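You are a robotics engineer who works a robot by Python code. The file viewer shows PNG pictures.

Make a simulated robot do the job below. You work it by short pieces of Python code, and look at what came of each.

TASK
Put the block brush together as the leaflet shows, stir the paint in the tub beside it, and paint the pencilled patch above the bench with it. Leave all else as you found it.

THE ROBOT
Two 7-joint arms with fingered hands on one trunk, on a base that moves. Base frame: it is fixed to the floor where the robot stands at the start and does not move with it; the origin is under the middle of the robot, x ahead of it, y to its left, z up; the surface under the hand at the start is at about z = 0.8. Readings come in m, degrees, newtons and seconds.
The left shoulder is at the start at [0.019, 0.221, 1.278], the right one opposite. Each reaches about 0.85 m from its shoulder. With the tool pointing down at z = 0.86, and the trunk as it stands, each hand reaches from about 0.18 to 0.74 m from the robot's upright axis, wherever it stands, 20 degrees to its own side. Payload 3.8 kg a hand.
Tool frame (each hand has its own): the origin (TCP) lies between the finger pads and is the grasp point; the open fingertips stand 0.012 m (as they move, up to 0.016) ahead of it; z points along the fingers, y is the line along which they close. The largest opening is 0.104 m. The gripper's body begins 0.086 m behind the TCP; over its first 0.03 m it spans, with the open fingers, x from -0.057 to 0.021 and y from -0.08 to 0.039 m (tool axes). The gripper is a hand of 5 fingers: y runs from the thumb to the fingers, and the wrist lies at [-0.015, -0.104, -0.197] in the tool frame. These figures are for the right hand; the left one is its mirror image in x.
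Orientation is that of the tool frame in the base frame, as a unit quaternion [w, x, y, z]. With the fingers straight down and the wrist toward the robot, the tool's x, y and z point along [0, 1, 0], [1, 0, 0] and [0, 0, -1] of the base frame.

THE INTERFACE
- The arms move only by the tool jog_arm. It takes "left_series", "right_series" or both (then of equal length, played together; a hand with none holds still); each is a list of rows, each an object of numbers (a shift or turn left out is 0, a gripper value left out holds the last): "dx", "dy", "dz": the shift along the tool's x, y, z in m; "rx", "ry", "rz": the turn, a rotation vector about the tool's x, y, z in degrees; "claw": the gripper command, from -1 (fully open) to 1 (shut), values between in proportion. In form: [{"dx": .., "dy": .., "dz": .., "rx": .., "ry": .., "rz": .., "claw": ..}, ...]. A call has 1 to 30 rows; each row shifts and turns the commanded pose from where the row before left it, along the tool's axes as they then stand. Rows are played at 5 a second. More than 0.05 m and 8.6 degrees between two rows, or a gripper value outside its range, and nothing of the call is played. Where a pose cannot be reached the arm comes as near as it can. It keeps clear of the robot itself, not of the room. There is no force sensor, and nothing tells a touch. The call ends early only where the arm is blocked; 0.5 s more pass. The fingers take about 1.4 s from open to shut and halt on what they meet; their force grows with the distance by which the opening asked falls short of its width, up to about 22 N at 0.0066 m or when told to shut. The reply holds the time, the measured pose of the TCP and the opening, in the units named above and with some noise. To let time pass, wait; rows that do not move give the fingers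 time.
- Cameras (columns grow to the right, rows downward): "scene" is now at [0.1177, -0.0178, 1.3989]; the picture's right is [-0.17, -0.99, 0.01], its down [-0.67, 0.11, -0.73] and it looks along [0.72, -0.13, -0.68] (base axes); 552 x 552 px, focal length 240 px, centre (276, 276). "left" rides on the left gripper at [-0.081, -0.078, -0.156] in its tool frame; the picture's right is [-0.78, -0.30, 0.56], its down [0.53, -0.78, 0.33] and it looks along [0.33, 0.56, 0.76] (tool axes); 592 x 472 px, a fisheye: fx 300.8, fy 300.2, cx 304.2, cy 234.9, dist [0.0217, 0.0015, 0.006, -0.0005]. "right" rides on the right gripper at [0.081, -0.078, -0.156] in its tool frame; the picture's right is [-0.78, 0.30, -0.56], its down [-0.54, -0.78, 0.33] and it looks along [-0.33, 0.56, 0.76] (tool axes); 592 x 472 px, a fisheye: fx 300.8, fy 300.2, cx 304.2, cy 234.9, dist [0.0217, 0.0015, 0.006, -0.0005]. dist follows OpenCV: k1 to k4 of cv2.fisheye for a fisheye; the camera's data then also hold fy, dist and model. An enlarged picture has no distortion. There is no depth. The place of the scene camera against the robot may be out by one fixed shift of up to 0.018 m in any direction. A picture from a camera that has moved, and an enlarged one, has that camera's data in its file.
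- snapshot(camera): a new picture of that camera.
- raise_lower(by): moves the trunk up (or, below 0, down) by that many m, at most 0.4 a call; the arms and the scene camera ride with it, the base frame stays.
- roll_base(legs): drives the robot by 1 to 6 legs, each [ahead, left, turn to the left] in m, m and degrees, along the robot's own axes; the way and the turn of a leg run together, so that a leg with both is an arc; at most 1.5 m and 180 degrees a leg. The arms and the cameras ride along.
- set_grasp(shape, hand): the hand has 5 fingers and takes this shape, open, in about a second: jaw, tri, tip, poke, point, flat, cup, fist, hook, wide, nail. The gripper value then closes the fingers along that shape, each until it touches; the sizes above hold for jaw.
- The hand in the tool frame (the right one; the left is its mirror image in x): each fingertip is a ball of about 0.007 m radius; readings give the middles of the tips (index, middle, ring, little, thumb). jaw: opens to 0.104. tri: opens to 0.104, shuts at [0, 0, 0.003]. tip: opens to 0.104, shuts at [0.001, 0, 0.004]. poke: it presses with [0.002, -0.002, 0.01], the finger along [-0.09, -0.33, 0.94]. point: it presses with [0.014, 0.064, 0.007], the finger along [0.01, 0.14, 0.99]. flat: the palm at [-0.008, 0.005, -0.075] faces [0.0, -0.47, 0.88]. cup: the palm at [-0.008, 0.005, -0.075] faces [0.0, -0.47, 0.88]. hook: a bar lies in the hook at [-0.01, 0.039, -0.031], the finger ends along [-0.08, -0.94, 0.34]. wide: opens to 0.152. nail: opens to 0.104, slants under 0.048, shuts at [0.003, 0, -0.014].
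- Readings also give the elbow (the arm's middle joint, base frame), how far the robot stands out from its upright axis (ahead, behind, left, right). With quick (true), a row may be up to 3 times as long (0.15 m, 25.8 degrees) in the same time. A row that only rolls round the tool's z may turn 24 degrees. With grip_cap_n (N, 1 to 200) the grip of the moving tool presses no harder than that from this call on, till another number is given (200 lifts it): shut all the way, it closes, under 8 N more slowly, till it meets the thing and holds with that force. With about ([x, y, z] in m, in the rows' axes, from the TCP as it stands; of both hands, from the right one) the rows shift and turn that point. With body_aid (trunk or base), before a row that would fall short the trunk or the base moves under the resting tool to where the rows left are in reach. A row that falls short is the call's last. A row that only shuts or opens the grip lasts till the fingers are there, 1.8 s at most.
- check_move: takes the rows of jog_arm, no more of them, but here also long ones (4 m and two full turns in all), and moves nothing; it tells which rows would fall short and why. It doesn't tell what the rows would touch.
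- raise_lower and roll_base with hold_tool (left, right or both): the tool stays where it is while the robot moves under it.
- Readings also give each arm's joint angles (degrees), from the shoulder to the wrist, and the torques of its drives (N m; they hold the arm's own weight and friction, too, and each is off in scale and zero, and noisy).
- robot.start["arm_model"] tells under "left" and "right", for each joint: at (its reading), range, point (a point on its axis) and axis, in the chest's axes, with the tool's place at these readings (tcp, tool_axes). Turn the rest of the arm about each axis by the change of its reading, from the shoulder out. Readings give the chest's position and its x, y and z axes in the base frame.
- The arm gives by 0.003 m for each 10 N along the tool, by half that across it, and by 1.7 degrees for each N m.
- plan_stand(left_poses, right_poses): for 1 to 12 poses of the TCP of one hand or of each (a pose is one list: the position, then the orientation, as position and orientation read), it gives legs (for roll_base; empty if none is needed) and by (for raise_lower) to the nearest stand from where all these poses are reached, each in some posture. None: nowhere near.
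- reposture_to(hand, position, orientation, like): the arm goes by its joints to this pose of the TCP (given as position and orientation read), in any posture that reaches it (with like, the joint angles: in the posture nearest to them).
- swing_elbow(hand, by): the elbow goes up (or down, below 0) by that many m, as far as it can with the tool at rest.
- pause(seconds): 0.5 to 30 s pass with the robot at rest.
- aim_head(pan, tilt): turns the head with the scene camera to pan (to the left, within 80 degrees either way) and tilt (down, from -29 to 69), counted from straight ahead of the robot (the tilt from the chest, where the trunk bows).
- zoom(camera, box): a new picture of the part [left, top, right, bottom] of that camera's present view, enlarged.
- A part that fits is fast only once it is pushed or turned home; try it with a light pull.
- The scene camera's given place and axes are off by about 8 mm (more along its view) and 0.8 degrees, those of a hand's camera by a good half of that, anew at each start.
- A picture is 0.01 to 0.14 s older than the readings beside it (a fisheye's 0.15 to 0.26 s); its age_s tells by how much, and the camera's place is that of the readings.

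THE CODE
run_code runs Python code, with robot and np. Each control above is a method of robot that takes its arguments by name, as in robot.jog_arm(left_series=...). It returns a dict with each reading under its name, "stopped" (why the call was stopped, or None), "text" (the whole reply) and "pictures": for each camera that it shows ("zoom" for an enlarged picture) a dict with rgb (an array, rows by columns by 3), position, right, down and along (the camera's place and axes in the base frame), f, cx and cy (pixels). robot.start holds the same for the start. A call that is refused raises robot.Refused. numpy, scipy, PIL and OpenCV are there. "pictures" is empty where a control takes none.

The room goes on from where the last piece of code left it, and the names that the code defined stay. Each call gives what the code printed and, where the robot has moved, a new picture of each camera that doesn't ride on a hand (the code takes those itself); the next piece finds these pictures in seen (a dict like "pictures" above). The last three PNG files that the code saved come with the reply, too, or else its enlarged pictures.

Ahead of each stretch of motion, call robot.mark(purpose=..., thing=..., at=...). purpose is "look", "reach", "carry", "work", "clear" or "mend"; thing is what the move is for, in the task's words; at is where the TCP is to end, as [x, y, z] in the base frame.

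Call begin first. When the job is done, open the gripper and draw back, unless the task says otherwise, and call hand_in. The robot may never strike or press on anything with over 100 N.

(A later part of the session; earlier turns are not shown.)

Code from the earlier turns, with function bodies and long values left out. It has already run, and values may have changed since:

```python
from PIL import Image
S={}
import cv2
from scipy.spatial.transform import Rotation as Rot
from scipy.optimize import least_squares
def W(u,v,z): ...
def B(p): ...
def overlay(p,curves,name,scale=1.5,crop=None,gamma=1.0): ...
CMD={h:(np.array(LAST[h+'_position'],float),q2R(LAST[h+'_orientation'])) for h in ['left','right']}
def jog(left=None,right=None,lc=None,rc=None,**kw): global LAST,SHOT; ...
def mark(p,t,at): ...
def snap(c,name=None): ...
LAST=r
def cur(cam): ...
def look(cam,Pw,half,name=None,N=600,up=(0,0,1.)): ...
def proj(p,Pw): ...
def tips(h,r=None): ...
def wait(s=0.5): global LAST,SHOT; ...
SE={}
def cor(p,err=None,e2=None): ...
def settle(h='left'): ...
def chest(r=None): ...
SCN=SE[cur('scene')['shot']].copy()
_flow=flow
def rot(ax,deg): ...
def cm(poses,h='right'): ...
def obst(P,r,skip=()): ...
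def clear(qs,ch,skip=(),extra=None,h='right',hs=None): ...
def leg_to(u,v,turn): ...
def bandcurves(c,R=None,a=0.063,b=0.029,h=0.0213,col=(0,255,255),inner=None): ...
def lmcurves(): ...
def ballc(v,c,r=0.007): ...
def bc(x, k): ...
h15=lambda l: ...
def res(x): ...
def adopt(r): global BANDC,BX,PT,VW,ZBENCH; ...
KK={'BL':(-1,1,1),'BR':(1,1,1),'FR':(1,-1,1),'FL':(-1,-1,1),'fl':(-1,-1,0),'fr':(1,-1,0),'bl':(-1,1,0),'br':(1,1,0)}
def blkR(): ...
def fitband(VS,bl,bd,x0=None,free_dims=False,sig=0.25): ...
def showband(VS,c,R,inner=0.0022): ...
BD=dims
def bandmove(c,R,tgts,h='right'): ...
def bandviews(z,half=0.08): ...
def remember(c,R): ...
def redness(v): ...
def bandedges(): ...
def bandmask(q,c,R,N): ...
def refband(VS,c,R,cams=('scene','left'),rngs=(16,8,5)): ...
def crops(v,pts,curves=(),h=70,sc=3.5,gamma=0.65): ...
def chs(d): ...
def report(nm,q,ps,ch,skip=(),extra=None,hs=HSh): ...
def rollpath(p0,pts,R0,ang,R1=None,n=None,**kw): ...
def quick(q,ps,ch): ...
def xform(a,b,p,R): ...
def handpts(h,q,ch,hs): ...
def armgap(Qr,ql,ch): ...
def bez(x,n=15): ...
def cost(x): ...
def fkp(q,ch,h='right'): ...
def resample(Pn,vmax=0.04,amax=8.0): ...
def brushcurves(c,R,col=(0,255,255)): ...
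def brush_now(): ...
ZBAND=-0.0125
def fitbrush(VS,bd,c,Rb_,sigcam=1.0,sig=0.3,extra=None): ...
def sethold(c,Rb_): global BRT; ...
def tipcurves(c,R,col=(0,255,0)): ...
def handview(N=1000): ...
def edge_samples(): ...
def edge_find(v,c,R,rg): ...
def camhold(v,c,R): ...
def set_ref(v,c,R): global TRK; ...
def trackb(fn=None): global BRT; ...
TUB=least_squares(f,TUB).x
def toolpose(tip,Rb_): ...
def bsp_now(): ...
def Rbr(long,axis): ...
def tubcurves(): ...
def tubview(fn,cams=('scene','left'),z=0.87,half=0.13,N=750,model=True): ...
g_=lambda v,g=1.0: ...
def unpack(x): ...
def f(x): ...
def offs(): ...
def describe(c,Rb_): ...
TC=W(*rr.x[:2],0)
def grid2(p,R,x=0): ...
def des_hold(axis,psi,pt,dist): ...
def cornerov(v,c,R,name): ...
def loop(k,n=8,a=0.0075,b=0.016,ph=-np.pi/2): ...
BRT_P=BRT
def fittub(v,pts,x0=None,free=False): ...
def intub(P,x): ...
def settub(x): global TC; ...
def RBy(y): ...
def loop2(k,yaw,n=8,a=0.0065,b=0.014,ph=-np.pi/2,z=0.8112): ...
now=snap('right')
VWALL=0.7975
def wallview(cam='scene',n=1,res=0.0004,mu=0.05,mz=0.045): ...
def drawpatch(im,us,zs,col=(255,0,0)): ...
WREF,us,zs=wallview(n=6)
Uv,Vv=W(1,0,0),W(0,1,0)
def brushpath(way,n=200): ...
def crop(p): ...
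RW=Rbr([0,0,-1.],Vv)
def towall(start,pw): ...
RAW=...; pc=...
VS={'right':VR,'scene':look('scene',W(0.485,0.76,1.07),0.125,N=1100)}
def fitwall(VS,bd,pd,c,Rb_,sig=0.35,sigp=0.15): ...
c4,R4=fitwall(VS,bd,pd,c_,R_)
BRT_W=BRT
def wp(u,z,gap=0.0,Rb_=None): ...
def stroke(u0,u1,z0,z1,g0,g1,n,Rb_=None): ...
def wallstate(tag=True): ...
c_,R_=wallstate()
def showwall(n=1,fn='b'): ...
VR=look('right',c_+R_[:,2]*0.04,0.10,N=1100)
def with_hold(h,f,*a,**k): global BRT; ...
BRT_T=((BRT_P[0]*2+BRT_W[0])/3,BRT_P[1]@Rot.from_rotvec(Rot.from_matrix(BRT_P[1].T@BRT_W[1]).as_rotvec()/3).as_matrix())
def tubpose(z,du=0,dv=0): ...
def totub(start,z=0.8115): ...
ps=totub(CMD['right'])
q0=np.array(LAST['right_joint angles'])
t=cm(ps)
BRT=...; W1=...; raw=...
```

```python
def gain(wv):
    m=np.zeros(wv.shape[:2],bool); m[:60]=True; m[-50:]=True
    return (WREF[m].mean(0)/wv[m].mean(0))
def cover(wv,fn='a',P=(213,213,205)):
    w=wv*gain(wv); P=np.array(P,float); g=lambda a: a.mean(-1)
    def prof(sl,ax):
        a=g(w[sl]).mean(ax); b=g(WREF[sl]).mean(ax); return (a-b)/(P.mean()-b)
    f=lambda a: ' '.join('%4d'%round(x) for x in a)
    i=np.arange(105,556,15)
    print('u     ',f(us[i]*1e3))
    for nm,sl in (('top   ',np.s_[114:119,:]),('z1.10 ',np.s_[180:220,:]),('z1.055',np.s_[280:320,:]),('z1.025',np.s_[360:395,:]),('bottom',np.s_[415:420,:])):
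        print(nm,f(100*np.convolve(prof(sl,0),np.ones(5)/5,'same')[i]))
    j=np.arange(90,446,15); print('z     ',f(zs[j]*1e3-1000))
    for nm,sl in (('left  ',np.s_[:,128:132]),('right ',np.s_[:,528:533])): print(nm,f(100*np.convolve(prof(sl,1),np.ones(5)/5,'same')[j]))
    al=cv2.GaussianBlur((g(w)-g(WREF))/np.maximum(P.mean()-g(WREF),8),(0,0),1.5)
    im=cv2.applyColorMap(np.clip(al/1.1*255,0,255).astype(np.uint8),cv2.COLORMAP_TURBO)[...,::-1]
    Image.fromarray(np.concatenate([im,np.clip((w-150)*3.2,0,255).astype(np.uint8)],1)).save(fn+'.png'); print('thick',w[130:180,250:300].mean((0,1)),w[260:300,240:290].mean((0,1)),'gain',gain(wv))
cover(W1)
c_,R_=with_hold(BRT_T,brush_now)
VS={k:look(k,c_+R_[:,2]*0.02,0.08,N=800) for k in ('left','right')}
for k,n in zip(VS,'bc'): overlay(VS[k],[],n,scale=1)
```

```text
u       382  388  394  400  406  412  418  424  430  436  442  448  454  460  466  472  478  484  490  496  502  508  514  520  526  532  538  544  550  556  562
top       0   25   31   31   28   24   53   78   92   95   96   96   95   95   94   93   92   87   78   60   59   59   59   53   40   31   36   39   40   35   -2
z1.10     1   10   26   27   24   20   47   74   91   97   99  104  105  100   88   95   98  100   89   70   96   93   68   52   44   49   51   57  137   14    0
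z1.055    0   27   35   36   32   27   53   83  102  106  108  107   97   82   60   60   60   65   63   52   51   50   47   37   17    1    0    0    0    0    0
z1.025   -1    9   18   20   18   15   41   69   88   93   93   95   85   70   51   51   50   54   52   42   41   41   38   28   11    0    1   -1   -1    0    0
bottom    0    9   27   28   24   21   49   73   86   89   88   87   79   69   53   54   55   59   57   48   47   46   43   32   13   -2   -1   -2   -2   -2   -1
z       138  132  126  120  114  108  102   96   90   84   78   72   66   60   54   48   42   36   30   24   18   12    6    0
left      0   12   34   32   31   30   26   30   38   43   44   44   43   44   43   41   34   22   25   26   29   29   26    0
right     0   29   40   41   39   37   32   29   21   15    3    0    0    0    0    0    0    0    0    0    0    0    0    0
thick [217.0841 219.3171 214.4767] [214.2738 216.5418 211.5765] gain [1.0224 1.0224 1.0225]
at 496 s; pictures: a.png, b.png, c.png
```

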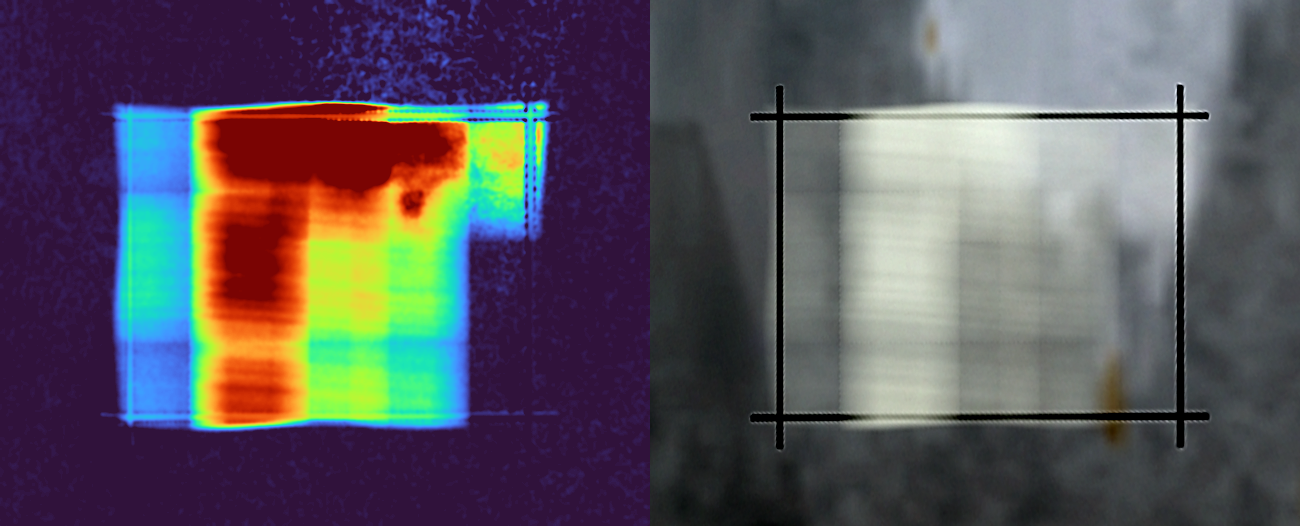

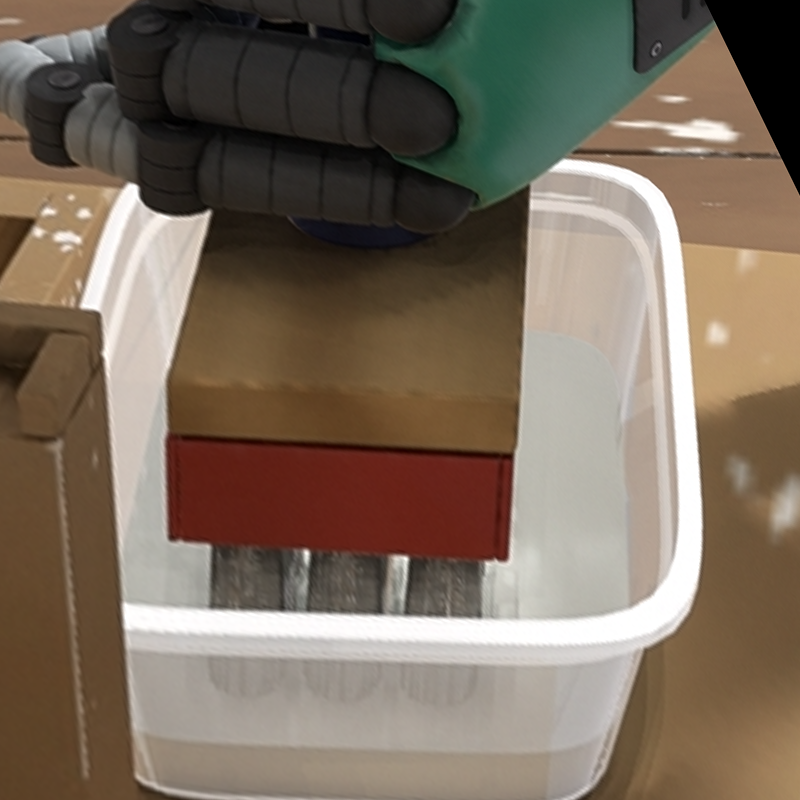

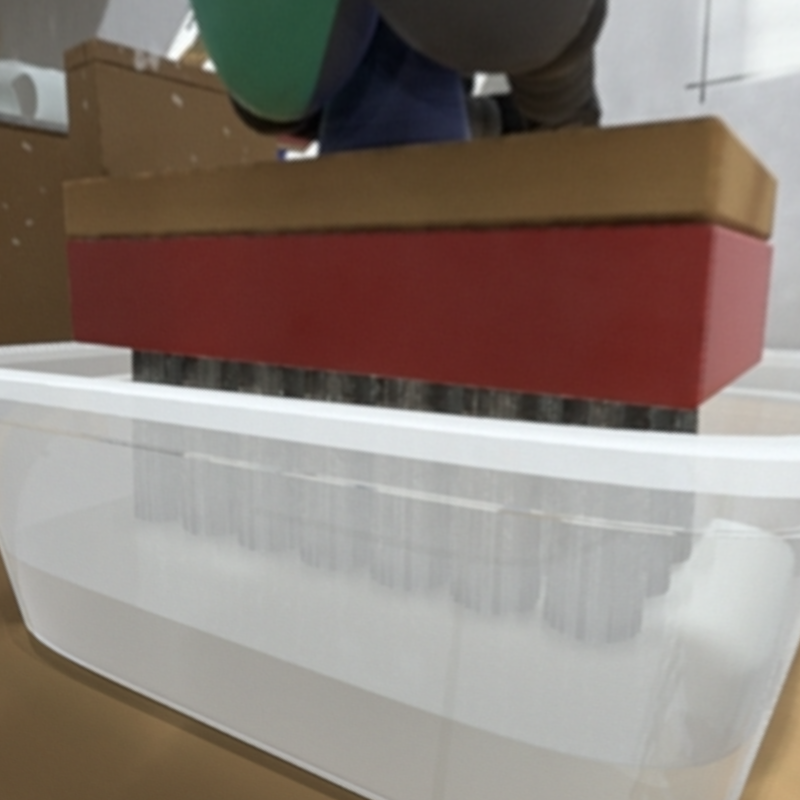

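```python
from scipy.ndimage import map_coordinates
def redness(p):
    a=p['rgb'].astype(float); return cv2.GaussianBlur(np.clip((a[...,0]-1.55*a[...,1])/(a[...,0]+a[...,1]+10)+0.06,0,0.16),(0,0),0.7)
EDG=[('FL','FR',26),('fl','fr',26),('FL','fl',8),('FR','fr',6),('FL','BL',8),('fl','bl',8),('BL','bl',6)]
def kp(k): return np.array(KK[k])*BD+[0,0,ZBAND]
EP=[];ET=[]
for a,b,n in EDG:
    if (a,b)==('FL','fl'): continue
    for s in np.linspace(0.12,0.88,n): EP.append(kp(a)*(1-s)+kp(b)*s); ET.append((kp(b)-kp(a))/np.linalg.norm(kp(b)-kp(a)))
EP=np.array(EP); ET=np.array(ET)
QC=dict(cor(RAW)); 
def edgeoffs(p,c,R,rg=9):
    """in the geometry of the reference picture's camera"""
    uv=proj(QC,c+EP@R.T); t=proj(QC,c+(EP+ET*1e-3)@R.T)-uv; t/=np.linalg.norm(t,axis=1)[:,None]; n=np.stack([-t[:,1],t[:,0]],1)
    ctr=proj(QC,c+R@np.array([-0.03,-0.0294,-0.002]))[0]
    red=redness(p); s=np.arange(-rg,rg+0.01,0.1); off=[]; ok=[]
    for u,nn in zip(uv,n):
        pr=map_coordinates(red,[u[1]+s*nn[1],u[0]+s*nn[0]],order=1); g=np.abs(np.gradient(pr)); i=np.argmax(g*np.exp(-(s/(1.2*rg))**2))
        w=np.abs(s-s[i])<1.6; off.append((g[w]*s[w]).sum()/max(g[w].sum(),1e-9)); ok.append(g[w].sum()>0.04)
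    return uv,n,np.array(off),np.array(ok)
_,_,OFF0,OK0=edgeoffs(RAW,c4,R4,5); print(OK0.sum(),len(OK0),OFF0.round(1))
HREF=BRT_W
def track(p,start=None,verbose=True):
    c,R=(c4,R4) if start is None else start
    for rg in (10,6,4,3):
        uv,n,off,ok=edgeoffs(p,c,R,rg+2); ok&=OK0; E=uv+(off-OFF0)[:,None]*n
        def pose(x): return c+x[:3]*1e-3,Rot.from_rotvec(np.radians(x[3:])).as_matrix()@R
        def f(x): c2,R2=pose(x); return np.r_[((proj(QC,c2+EP[ok]@R2.T)-E[ok])*n[ok]).sum(1),x/10]
        r=least_squares(f,np.zeros(6),loss='soft_l1',f_scale=0.5); c,R=pose(r.x)
    dc=R4.T@(c-c4); dR=R4.T@R
    h=(HREF[0]+HREF[1]@dc,HREF[1]@dR)
    if verbose: print('n %d mad %.2f'%(ok.sum(),np.median(np.abs(r.fun[:-6]))),'tip shift (down,left,forward) mm',((dc+dR[:,2]*0.056-[0,0,0.056])*1e3).round(1),'turn about (down,left,forward)',np.degrees(Rot.from_matrix(dR).as_rotvec()).round(2))
    return h
for k in [k for k in S if k.startswith('right')][-8:]:
    print(k,end=' '); hh=track(S[k])
```

```text
80 80 [-3.8 -4.5 -3.9 -3.2 -3.4 -3.9 -3.2 -3.1 -3.  -3.6 -2.4 -3.1 -3.5 -3.1 -2.4 -2.3 -3.  -3.  -2.2 -2.7 -2.4 -1.9 -2.2 -2.4 -1.4 -1.1 -0.  -0.1  0.1  0.1 -0.2
  0.  -0.4 -0.2 -0.1  0.  -0.3  0.1 -0.1 -0.2 -0.9 -0.9 -0.4 -0.9 -0.2 -0.5 -0.5 -0.5 -0.5 -0.5 -0.4 -0.7 -0.  -0.2 -0.2 -0.1 -0.2 -0.2  0.   0.1  0.2  0.3
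  0.4 -0.   0.   0.2  2.7  1.9  1.8  1.5  1.4  1.9  2.1  2.5 -4.2 -0.5 -0.4 -0.1 -0.3 -0.6]
right334 n 79 mad 0.67 tip shift (down,left,forward) mm [-2.3  4.7 -2.1] turn about (down,left,forward) [-3.29 -1.79 -4.77]
right336 n 80 mad 0.80 tip shift (down,left,forward) mm [-1.   4.2 -1.2] turn about (down,left,forward) [-1.85 -1.35 -5.09]
right338 n 80 mad 0.80 tip shift (down,left,forward) mm [-1.2 -3.5  2. ] turn about (down,left,forward) [ 4.91 -1.29 -3.54]
right339 n 74 mad 0.51 tip shift (down,left,forward) mm [-0.6  6.1 -1.6] turn about (down,left,forward) [-2.04 -1.84 -6.26]
right341 n 80 mad 0.01 tip shift (down,left,forward) mm [ 0.  0. -0.] turn about (down,left,forward) [-0.01 -0.   -0.03]
right343 n 80 mad 0.22 tip shift (down,left,forward) mm [-1.8 -1.5 -0.6] turn about (down,left,forward) [ 0.3  -0.65  0.72]
right345 n 80 mad 0.18 tip shift (down,left,forward) mm [ 1.2  3.7 -1. ] turn about (down,left,forward) [-1.42  0.35 -0.06]
right347 n 70 mad 0.26 tip shift (down,left,forward) mm [ 1.5  3.  -0.6] turn about (down,left,forward) [-0.56  0.28 -0.39]
at 496 s; pictures: none, as the robot has not moved
```

```python
BRT=BRT_W
RW2=rot(Uv,0.9)@RW; print(B(RW2[:,2]))
def fromtub(pw,press=0.002):
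    p0=(CMD['right'][0]-[0,0,press],CMD['right'][1]); upp=tubpose(0.888,dv=-0.002)
    lift=[p0]+[(p0[0]+(upp[0]-p0[0])*s,upp[1]) for s in (0.2,0.55,1.0)]
    return lift+_flow(upp,[upp[0]+[0,0,0.05]+0.03*Vv,pw[0]-0.07*Vv,pw[0]],pw[1],rot=(0.03,0.82),rad=0.06,v0=0.035)
pw=wp(0.522,1.070,0.010,RW2)
ps=fromtub(pw)
q0=np.array(LAST['right_joint angles'])
report('go',q0,ps[3:],chest(),skip=('head',),extra=bsp_now()); t=cm(ps); print(t[:60],len(ps))
if t.startswith('every row'):
    mark('carry','brush',pw[0])
    r=jog(right=ps); settle('right'); tqW=np.array(LAST['right_joint torques'])
    raw=snap('right'); hh=track(raw)
    c_,R_=with_hold(hh,wallstate)
    Image.fromarray(np.concatenate([RAW['rgb'],raw['rgb']],1)).save('a.png')
    VR=look('right',c_+R_[:,2]*0.04,0.10,N=1100); overlay(VR,brushcurves(c_,R_)[:2]+tipcurves(c_,R_)+pc,'c',scale=0.8);
```

```text
[0.     0.9999 0.0157]
go     18 [  51.   41.  -55.   54.  -47.   66. -105.] err 0.000 marg 20 body 0.276 dq 17 {'wall': 0.006, 'standR': 0.062, 'tub': 0.026}
every row is in reach
right fingertips at the last pose, as  21
right at [0.4585 0.6826 1.0906] err mm [ 0.6895  1.6565 -1.5932] deg [-0.5   0.51 -0.08] w 0.0035 t 500.7
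settled [0.4588 0.6824 1.0905] err [ 0.9313  1.4527 -1.6932] [-0.5   0.51 -0.08] w 0.0035 tips [0.0006, 0.0169, 0.0033] [0.0042, 0.0121, -0.0006] q [49.8, 40.1, -52.4, 52.4, -48.9, 67.4, -104.4]
n 80 mad 0.17 tip shift (down,left,forward) mm [ 1.7  2.8 -0.8] turn about (down,left,forward) [-1.1   0.49  0.72]
tip [0.5185 0.7871 1.067 ] gap 10.4 axis [-0.018  1.    -0.001] F [0. 0. 0.] [[0.0006, 0.0169, 0.0033], [-0.0086, -0.0049, -0.0543], [-0.0249, -0.0121, -0.0608], [-0.0367, -0.0115, -0.0572], [0.0042, 0.0121, -0.0006]]
at 502 s; pictures: scene, a.png, c.png
```

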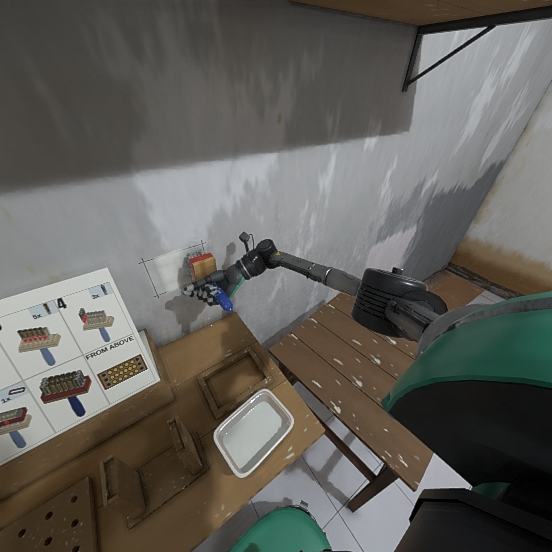

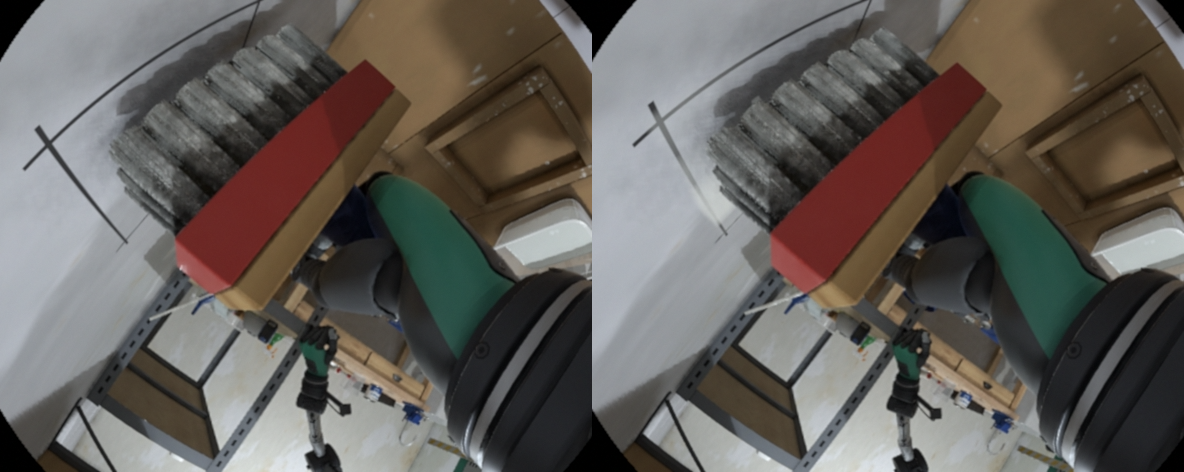

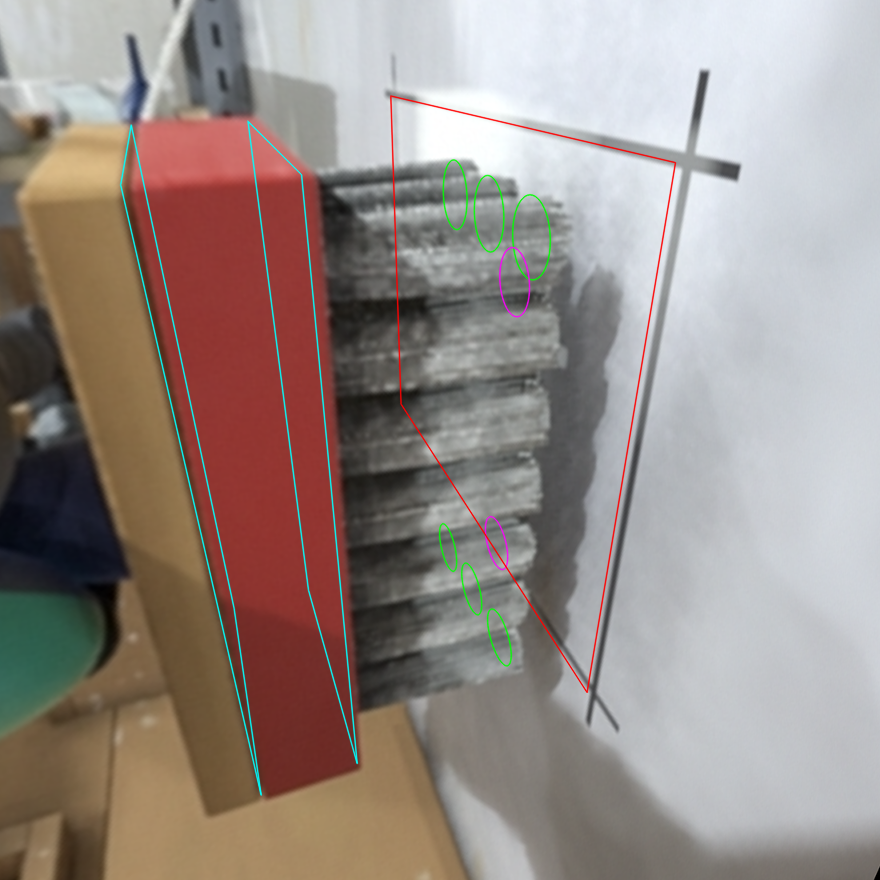

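```python
RW2=rot(Uv,1.1)@RW; ZS=1.0713; G=0.0005; UR,UL=0.524,0.419
def sweep(u0,u1,n,g=None):
    s=(1-np.cos(np.pi*np.arange(1,n+1)/n))/2; return [wp(u0+(u1-u0)*x,ZS,G if g is None else g,RW2) for x in s]
ps=[wp(UR-0.001,ZS,0.004,RW2),wp(UR,ZS,G,RW2)]
for k in range(2): ps+=sweep(UR,UR-0.040,4)+sweep(UR-0.040,UR+0.001,4)
ps+=sweep(UR+0.001,UL,8)
print(len(ps))
mark('work','pencilled patch',ps[-1][0])
r=jog(right=ps); settle('right')
raw=snap('right'); hh=track(raw); c_,R_=with_hold(hh,wallstate)
Image.fromarray(np.concatenate([RAW['rgb'],raw['rgb']],1)).save('a.png')
wv=showwall()
VR=look('right',c_+R_[:,2]*0.04+0.02*Uv,0.11,N=1100); overlay(VR,[],'c',scale=0.8);
```

```text
26
right at [0.3583 0.6912 1.0908] err mm [ 3.4899  0.8714 -2.3238] deg [-0.96  0.4  -1.15] w 0.0035 t 507.0
settled [0.3581 0.6913 1.0908] err [ 3.2111  0.9822 -2.3238] [-0.97  0.33 -1.15] w 0.0035 tips [0.0006, 0.0169, 0.0033] [0.0042, 0.0121, -0.0006] q [51.8, 33.3, -57.8, 57.5, -52.1, 55.2, -96.9]
n 80 mad 0.21 tip shift (down,left,forward) mm [ 0.5  0.4 -1.2] turn about (down,left,forward) [-0.12  0.01  1.02]
tip [0.4223 0.7943 1.0681] gap 3.2 axis [0.018 1.    0.002] F [-8.1  9.7  0.6] [[0.0006, 0.0169, 0.0033], [-0.0086, -0.0049, -0.0543], [-0.0249, -0.0121, -0.0608], [-0.0367, -0.0115, -0.0572], [0.0042, 0.0121, -0.0006]]
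at 508 s; pictures: scene, a.png, b.png, c.png
```

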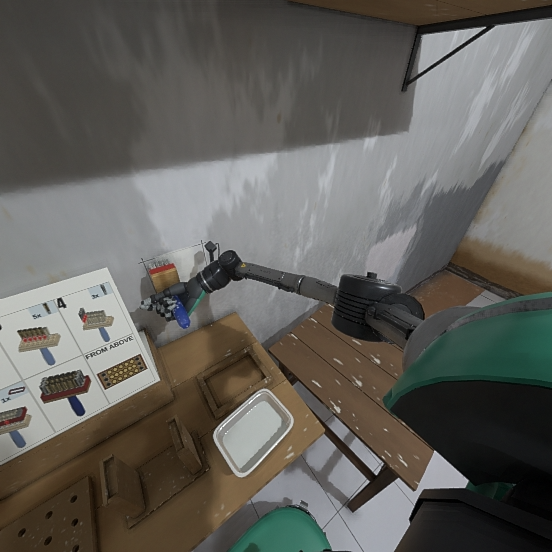

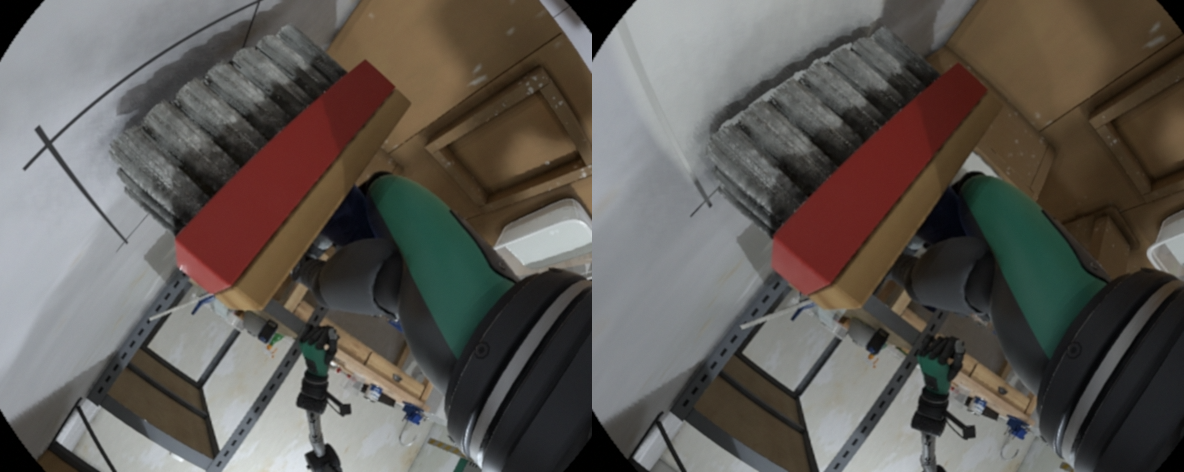

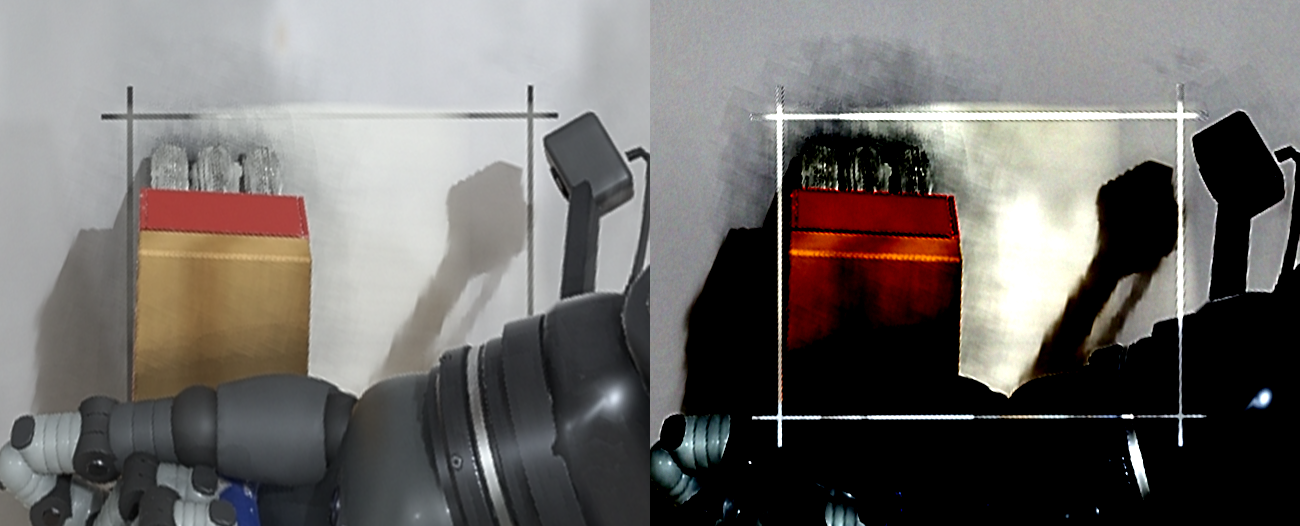

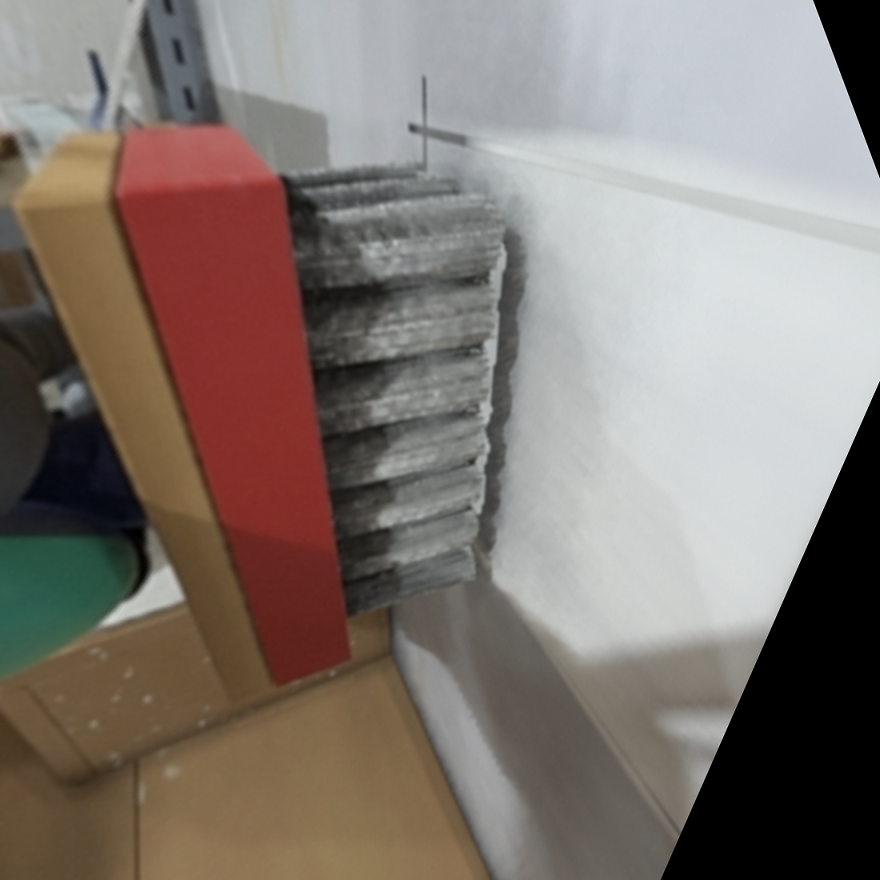

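```python
wv=wallview(n=3)[0]; W2=wv
cover(wv,'a',P=(222,224,218))
cover(W1,'c',P=(222,224,218))
SE[cur('scene')['shot']]=SCN.copy()
v1=look('scene',W(0.47,VWALL,1.11),0.10,N=1300); overlay(v1,[],'b',scale=1);
```

```text
u       382  388  394  400  406  412  418  424  430  436  442  448  454  460  466  472  478  484  490  496  502  508  514  520  526  532  538  544  550  556  562
top      14   47   55   49   42   40   68  100  122  116  121  127  125  134  134  132  130  131  131  132  133  134  129  112   83   59   65   69   68   63   19
z1.10    83   30  -86  -93  -61  -50  -69  -39  -54 -114  -56  -83  -36  -17  132  188  239  274  282  309  411  398  309   88  -22  -85  -80  -79  311  254  120
z1.055  -76  -74 -100  -17  -24  -34  -64  -74  -50  -26  -33  -26  -34  -59  135  150  165  189  193  200  190   73   -7   20  114   90  138  184  149  108   15
z1.025  -86  -94 -149 -143 -149 -182 -200 -196 -162 -149 -144 -155 -158 -155   -3   36  143  161   34  -44  -65 -107 -131 -222 -232 -282 -308 -246 -226 -224 -259
bottom   10   24   21   21   26    6   19   20   34   35   35   36   36   37   36   -4    2    2    8   13   14   -8  -18   -8  -13   40  -13  -16   -1   -1  -29
z       138  132  126  120  114  108  102   96   90   84   78   72   66   60   54   48   42   36   30   24   18   12    6    0
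left     12   31   58   51   47   45   40   24   30   35   32   31   30   30   29   26   21   11   14   13   16   25   32   45
right    13   51   64   62   62   56   53   53   35   40   57   58   61   63   58   66   14    5    2   -1   -1    4   11   33
thick [219.3085 221.0569 214.7178] [211.8981 174.2761 112.374 ] gain [1.3172 1.3007 1.2822]
u       382  388  394  400  406  412  418  424  430  436  442  448  454  460  466  472  478  484  490  496  502  508  514  520  526  532  538  544  550  556  562
top       0   23   29   28   26   22   49   72   86   89   89   89   88   88   87   86   86   81   72   55   54   54   54   49   37   29   33   36   37   32   -1
z1.10     0    8   20   21   19   16   36   58   71   74   75   77   79   75   66   66   67   67   60   44   45   45   42   35   24   17   20   22    8    7    0
z1.055    0   21   26   28   25   21   42   65   79   83   83   84   76   65   48   47   47   51   49   40   39   39   35   26   12    1    0    0    0    0    0
z1.025   -1    7   14   15   13   11   31   53   68   72   73   73   65   55   40   39   39   43   41   33   32   32   29   21    9    0    0   -1   -1    0    0
bottom    0    9   25   26   23   20   45   67   80   83   82   81   73   64   50   50   51   55   53   45   43   43   39   30   12   -2   -1   -1   -1   -2   -1
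z       138  132  126  120  114  108  102   96   90   84   78   72   66   60   54   48   42   36   30   24   18   12    6    0
left      0   12   31   30   29   28   24   28   35   40   41   41   40   41   41   39   32   21   24   25   27   27   24    0
right     0   27   37   38   36   34   30   27   20   14    3    0    0    0    0    0    0    0    0    0    0    0    0    0
thick [217.0841 219.3171 214.4767] [214.2738 216.5418 211.5765] gain [1.0224 1.0224 1.0225]
at 508 s; pictures: a.png, c.png, b.png
```

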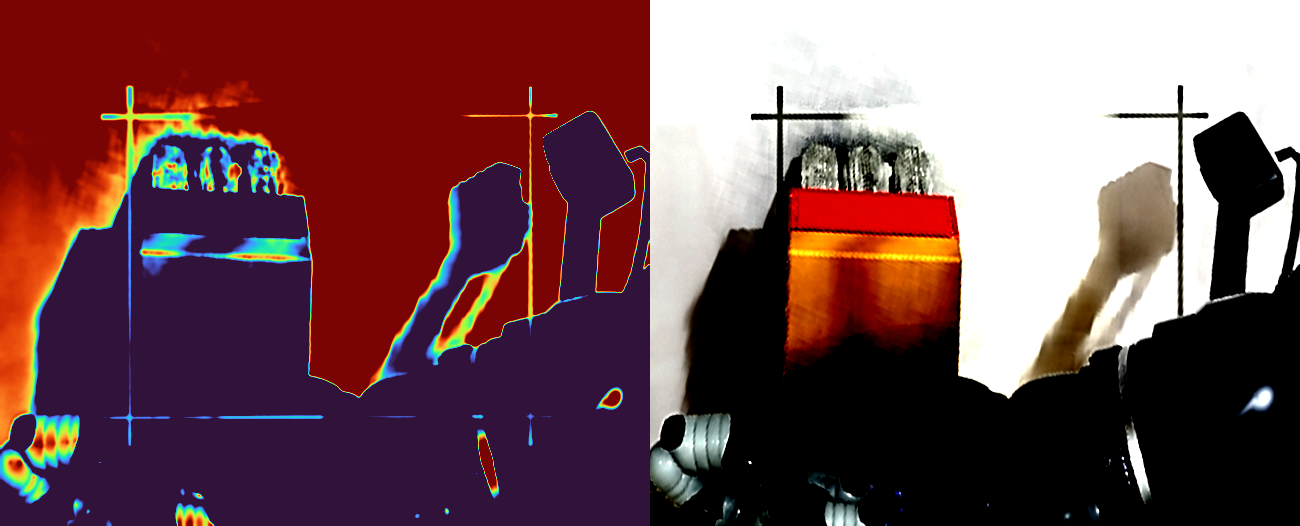

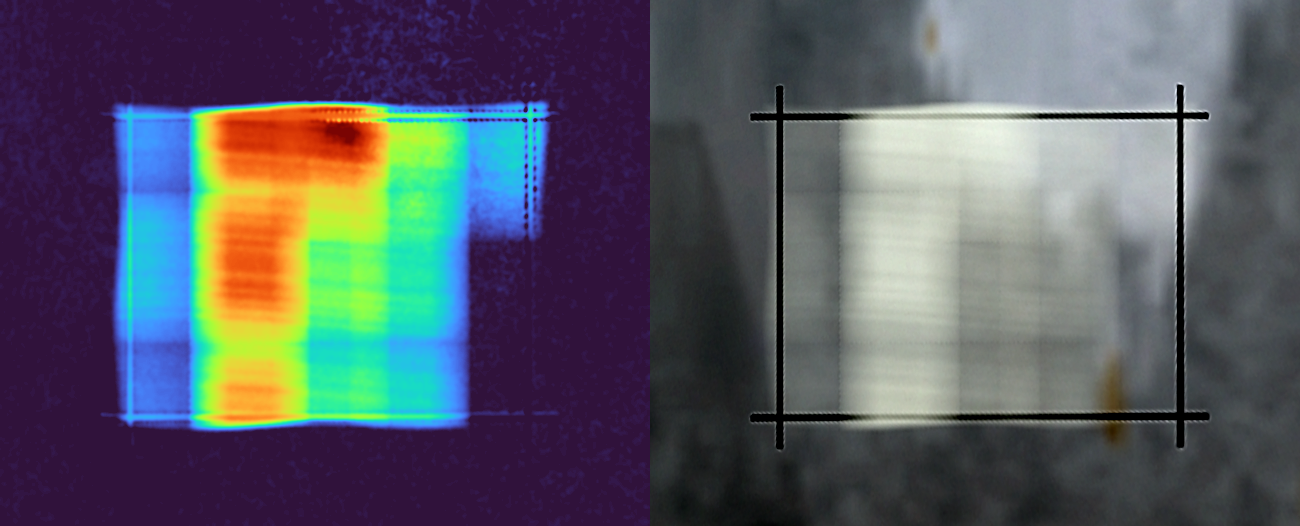

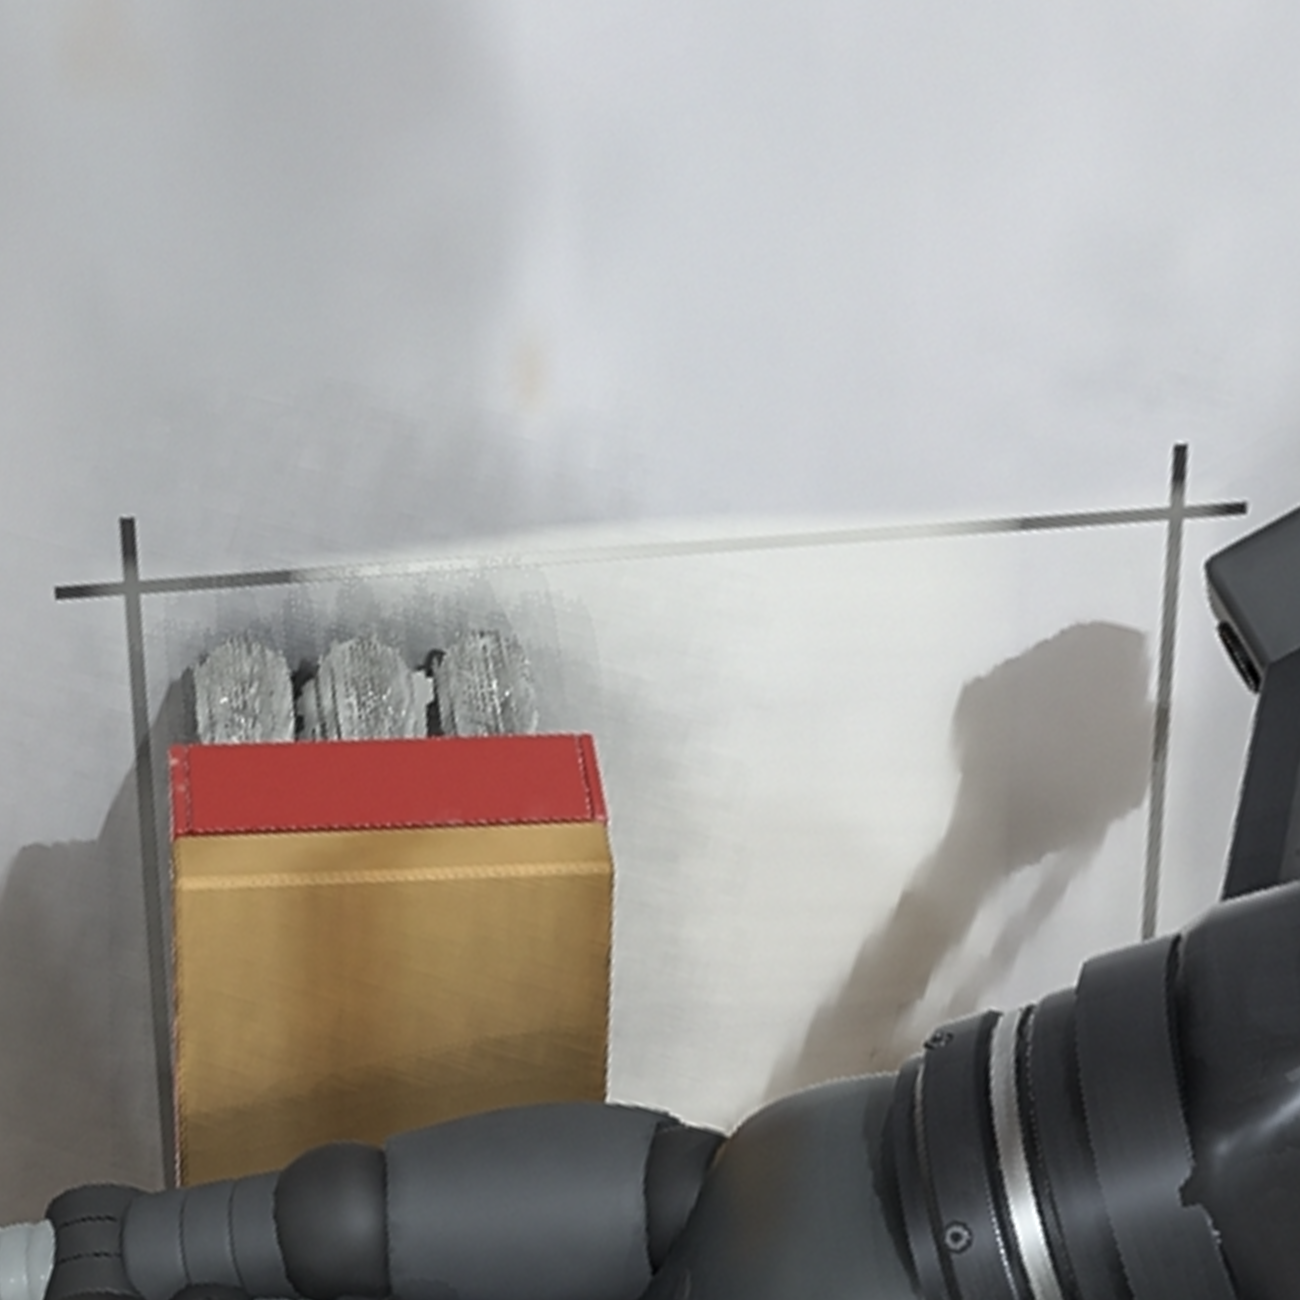

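```python
def linecov(wv,verbose=True):
    g=wv.mean(-1); g0=WREF.mean(-1); out={}
    def con(a):
        bg=(a[:4].mean(0)+a[-4:].mean(0))/2; return (1-a[4:-4]/bg).sum(0)
    for nm,f,ax in (('top',lambda a:a[106:128],us),('bottom',lambda a:a[406:428],us),('left',lambda a:a[:,119:141].T,zs),('right',lambda a:a[:,520:542].T,zs)):
        k=np.ones(7)/7; r=np.convolve(con(f(g)),k,'same')/np.maximum(np.convolve(con(f(g0)),k,'same'),1e-3); out[nm]=(1-r)/(1+0.2*r)
    if verbose:
        f=lambda a: ' '.join('%4d'%round(x) for x in np.clip(a,-99,999))
        i=np.r_[108,116,np.arange(145,520,15),544,552]; j=np.r_[93,102,np.arange(133,405,15),432,441]
        print('u     ',f(us[i]*1e3)); print('top   ',f(out['top'][i]*100)); print('bottom',f(out['bottom'][i]*100))
        print('z     ',f(zs[j]*1e3-1000)); print('left  ',f(out['left'][j]*100)); print('right ',f(out['right'][j]*100))
    return out
print('after coat 1'); linecov(W1); print('now'); linecov(W2)
wait(2.0); W2b=wallview(n=2)[0]; print('after 2 s'); linecov(W2b);
```

```text
after coat 1
u       383  386  398  404  410  416  422  428  434  440  446  452  458  464  470  476  482  488  494  500  506  512  518  524  530  536  542  557  561
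top      -1   14   35   32   28   39   86  107  114  107  103   95   90   87   84   83   82   74   62   53   54   56   51   41   26   30   34   20    1
bottom    0    1   31   28   24   30   70   90  102  108  109  104   93   73   71   69   76   75   66   55   52   52   42   28   -1    0    0   -1   -1
z       137  133  121  115  109  103   97   91   85   79   73   67   61   55   49   43   37   31   25   19   13    1   -2
left      0    3   33   33   31   28   28   39   46   48   48   47   46   46   42   35   25   26   28   32   32    0    0
right    -1    9   34   34   31   28   25   20   14    5   -1    0    0   -1    0   -1    0    0    0    0   -1    0   -1
now
u       383  386  398  404  410  416  422  428  434  440  446  452  458  464  470  476  482  488  494  500  506  512  518  524  530  536  542  557  561
top       2   16   32   41   30   39  105  135  125  134  115   96  102   95   88   89   87   86   90   92   94   95   80   58   26   30   34   20   -2
bottom   76  112   99  104  117  114  109   96  110  107  108  104  105  105   81   90   81  104  102  101   78  100  102  100   97  130   97   83   49
z       137  133  121  115  109  103   97   91   85   79   73   67   61   55   49   43   37   31   25   19   13    1   -2
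left      2    6   48   39   50   71    5   36   59   62   15   43   24   20   25    2    1   23   62   59  110  119  117
right     0   11   31   32   30   46   69   28   32   70   45   41   41   37   59  343  217  124  103  110   97  107   98
after 2 s
u       383  386  398  404  410  416  422  428  434  440  446  452  458  464  470  476  482  488  494  500  506  512  518  524  530  536  542  557  561
top       2   18   33   41   30   41  107  134  125  134  115   97  103   95   88   90   87   86   90   93   94   96   80   59   26   31   34   20   -2
bottom   74  113   97  105  113  114  108   96  111  107  107  104  105  104   73   90   82  105  103   98   83  103  102  102   97  156   95   86   50
z       137  133  121  115  109  103   97   91   85   79   73   67   61   55   49   43   37   31   25   19   13    1   -2
left      2    6   48   38   49   70   10   32   76   56   14   52   27   22   32    3    3   28   61   73  104  115  120
right     0   11   32   32   30   44   68   29   34   73   46   40   41   37   56  285  223  123  101  111   99  104   99
at 510 s; pictures: scene, 1433_zoom.png, 1434_zoom.png
```

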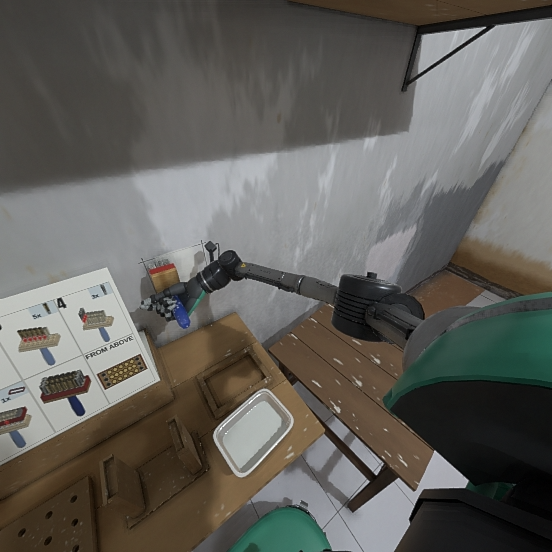

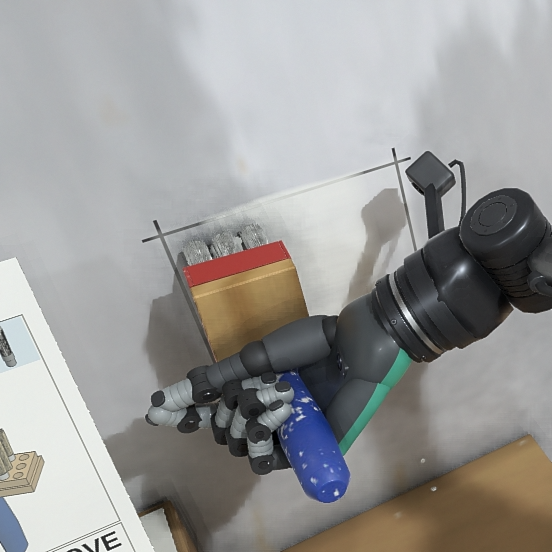

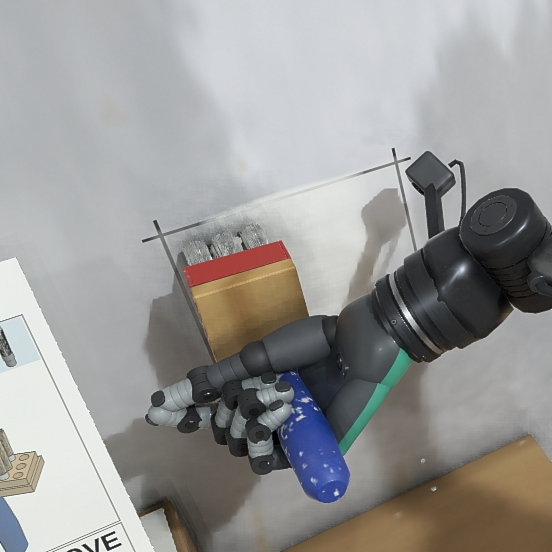

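```python
print(np.array([B(t) for t in tips('right')]).round(4))
def vsweep(u,z0,z1,n,g=None):
    s=(1-np.cos(np.pi*np.arange(1,n+1)/n))/2; return [wp(u,z0+(z1-z0)*x,G if g is None else g,RW2) for x in s]
ps=vsweep(UL,ZS,ZS+0.008,2)+vsweep(UL,ZS+0.008,ZS-0.008,3)+vsweep(UL,ZS-0.008,ZS,2)
mark('work','pencilled patch',ps[-1][0])
r=jog(right=ps); settle('right')
raw=snap('right'); hh=track(raw); c_,R_=with_hold(hh,wallstate)
W3=wallview(n=2)[0]; linecov(W3)
d=np.clip((W3-W2b)*5+128,0,255).astype(np.uint8)
Image.fromarray(np.concatenate([np.clip(W2b,0,255).astype(np.uint8)[60:,60:330],np.clip(W3,0,255).astype(np.uint8)[60:,60:330],d[60:,60:330]],1)).resize((1620,932),Image.BICUBIC).save('a.png')
VR=look('right',c_+R_[:,2]*0.04+0.02*Uv,0.11,N=1100); overlay(VR,[],'c',scale=0.8);
```

```text
[[0.3513 0.6957 1.0755]
 [0.4102 0.6764 1.0813]
 [0.4156 0.6584 1.0838]
 [0.4103 0.6474 1.082 ]
 [0.3566 0.6978 1.0798]]
right at [0.3573 0.6885 1.0896] err mm [ 2.4181 -1.8233 -3.5238] deg [-0.63  0.25 -0.29] w 0.0035 t 511.4
settled [0.3574 0.6885 1.09  ] err [ 2.511  -1.8603 -3.1238] [-0.66  0.42 -0.18] w 0.0035 tips [0.0006, 0.0169, 0.0033] [0.0042, 0.0121, -0.0006] q [51.9, 32.9, -57.6, 56.7, -52.1, 56.2, -97.9]
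n 80 mad 0.22 tip shift (down,left,forward) mm [ 1.3  2.5 -1.3] turn about (down,left,forward) [-0.89  0.3   1.09]
tip [0.4177 0.7926 1.067 ] gap 4.9 axis [-0.012  1.     0.003] F [-5.3  9.2  1.7] [[0.0006, 0.0169, 0.0033], [-0.0086, -0.0049, -0.0543], [-0.0249, -0.0121, -0.0608], [-0.0367, -0.0115, -0.0572], [0.0042, 0.0121, -0.0006]]
u       383  386  398  404  410  416  422  428  434  440  446  452  458  464  470  476  482  488  494  500  506  512  518  524  530  536  542  557  561
top       2   24   52   54   37   61  113  127  128  122  109  104   99   93   87   86   86   86   89   92   94   94   79   57   26   30   32   15   57
bottom  139   95   95   97  103  100   84   96  105  101  105  105  100   97  104   85   86  103  101   98  108   84   97   92   77   97   59  100   37
z       137  133  121  115  109  103   97   91   85   79   73   67   61   55   49   43   37   31   25   19   13    1   -2
left      1    7   41   57    9  -32   67  111  138  111   98  137  123  115  145  116  135  144  120   53   44   83   88
right     0   11  111  203   72   27   32   51   87   69   40   41   42   38   62   58  125  308  207  103  101  101  103
at 512 s; pictures: scene, a.png, c.png
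```

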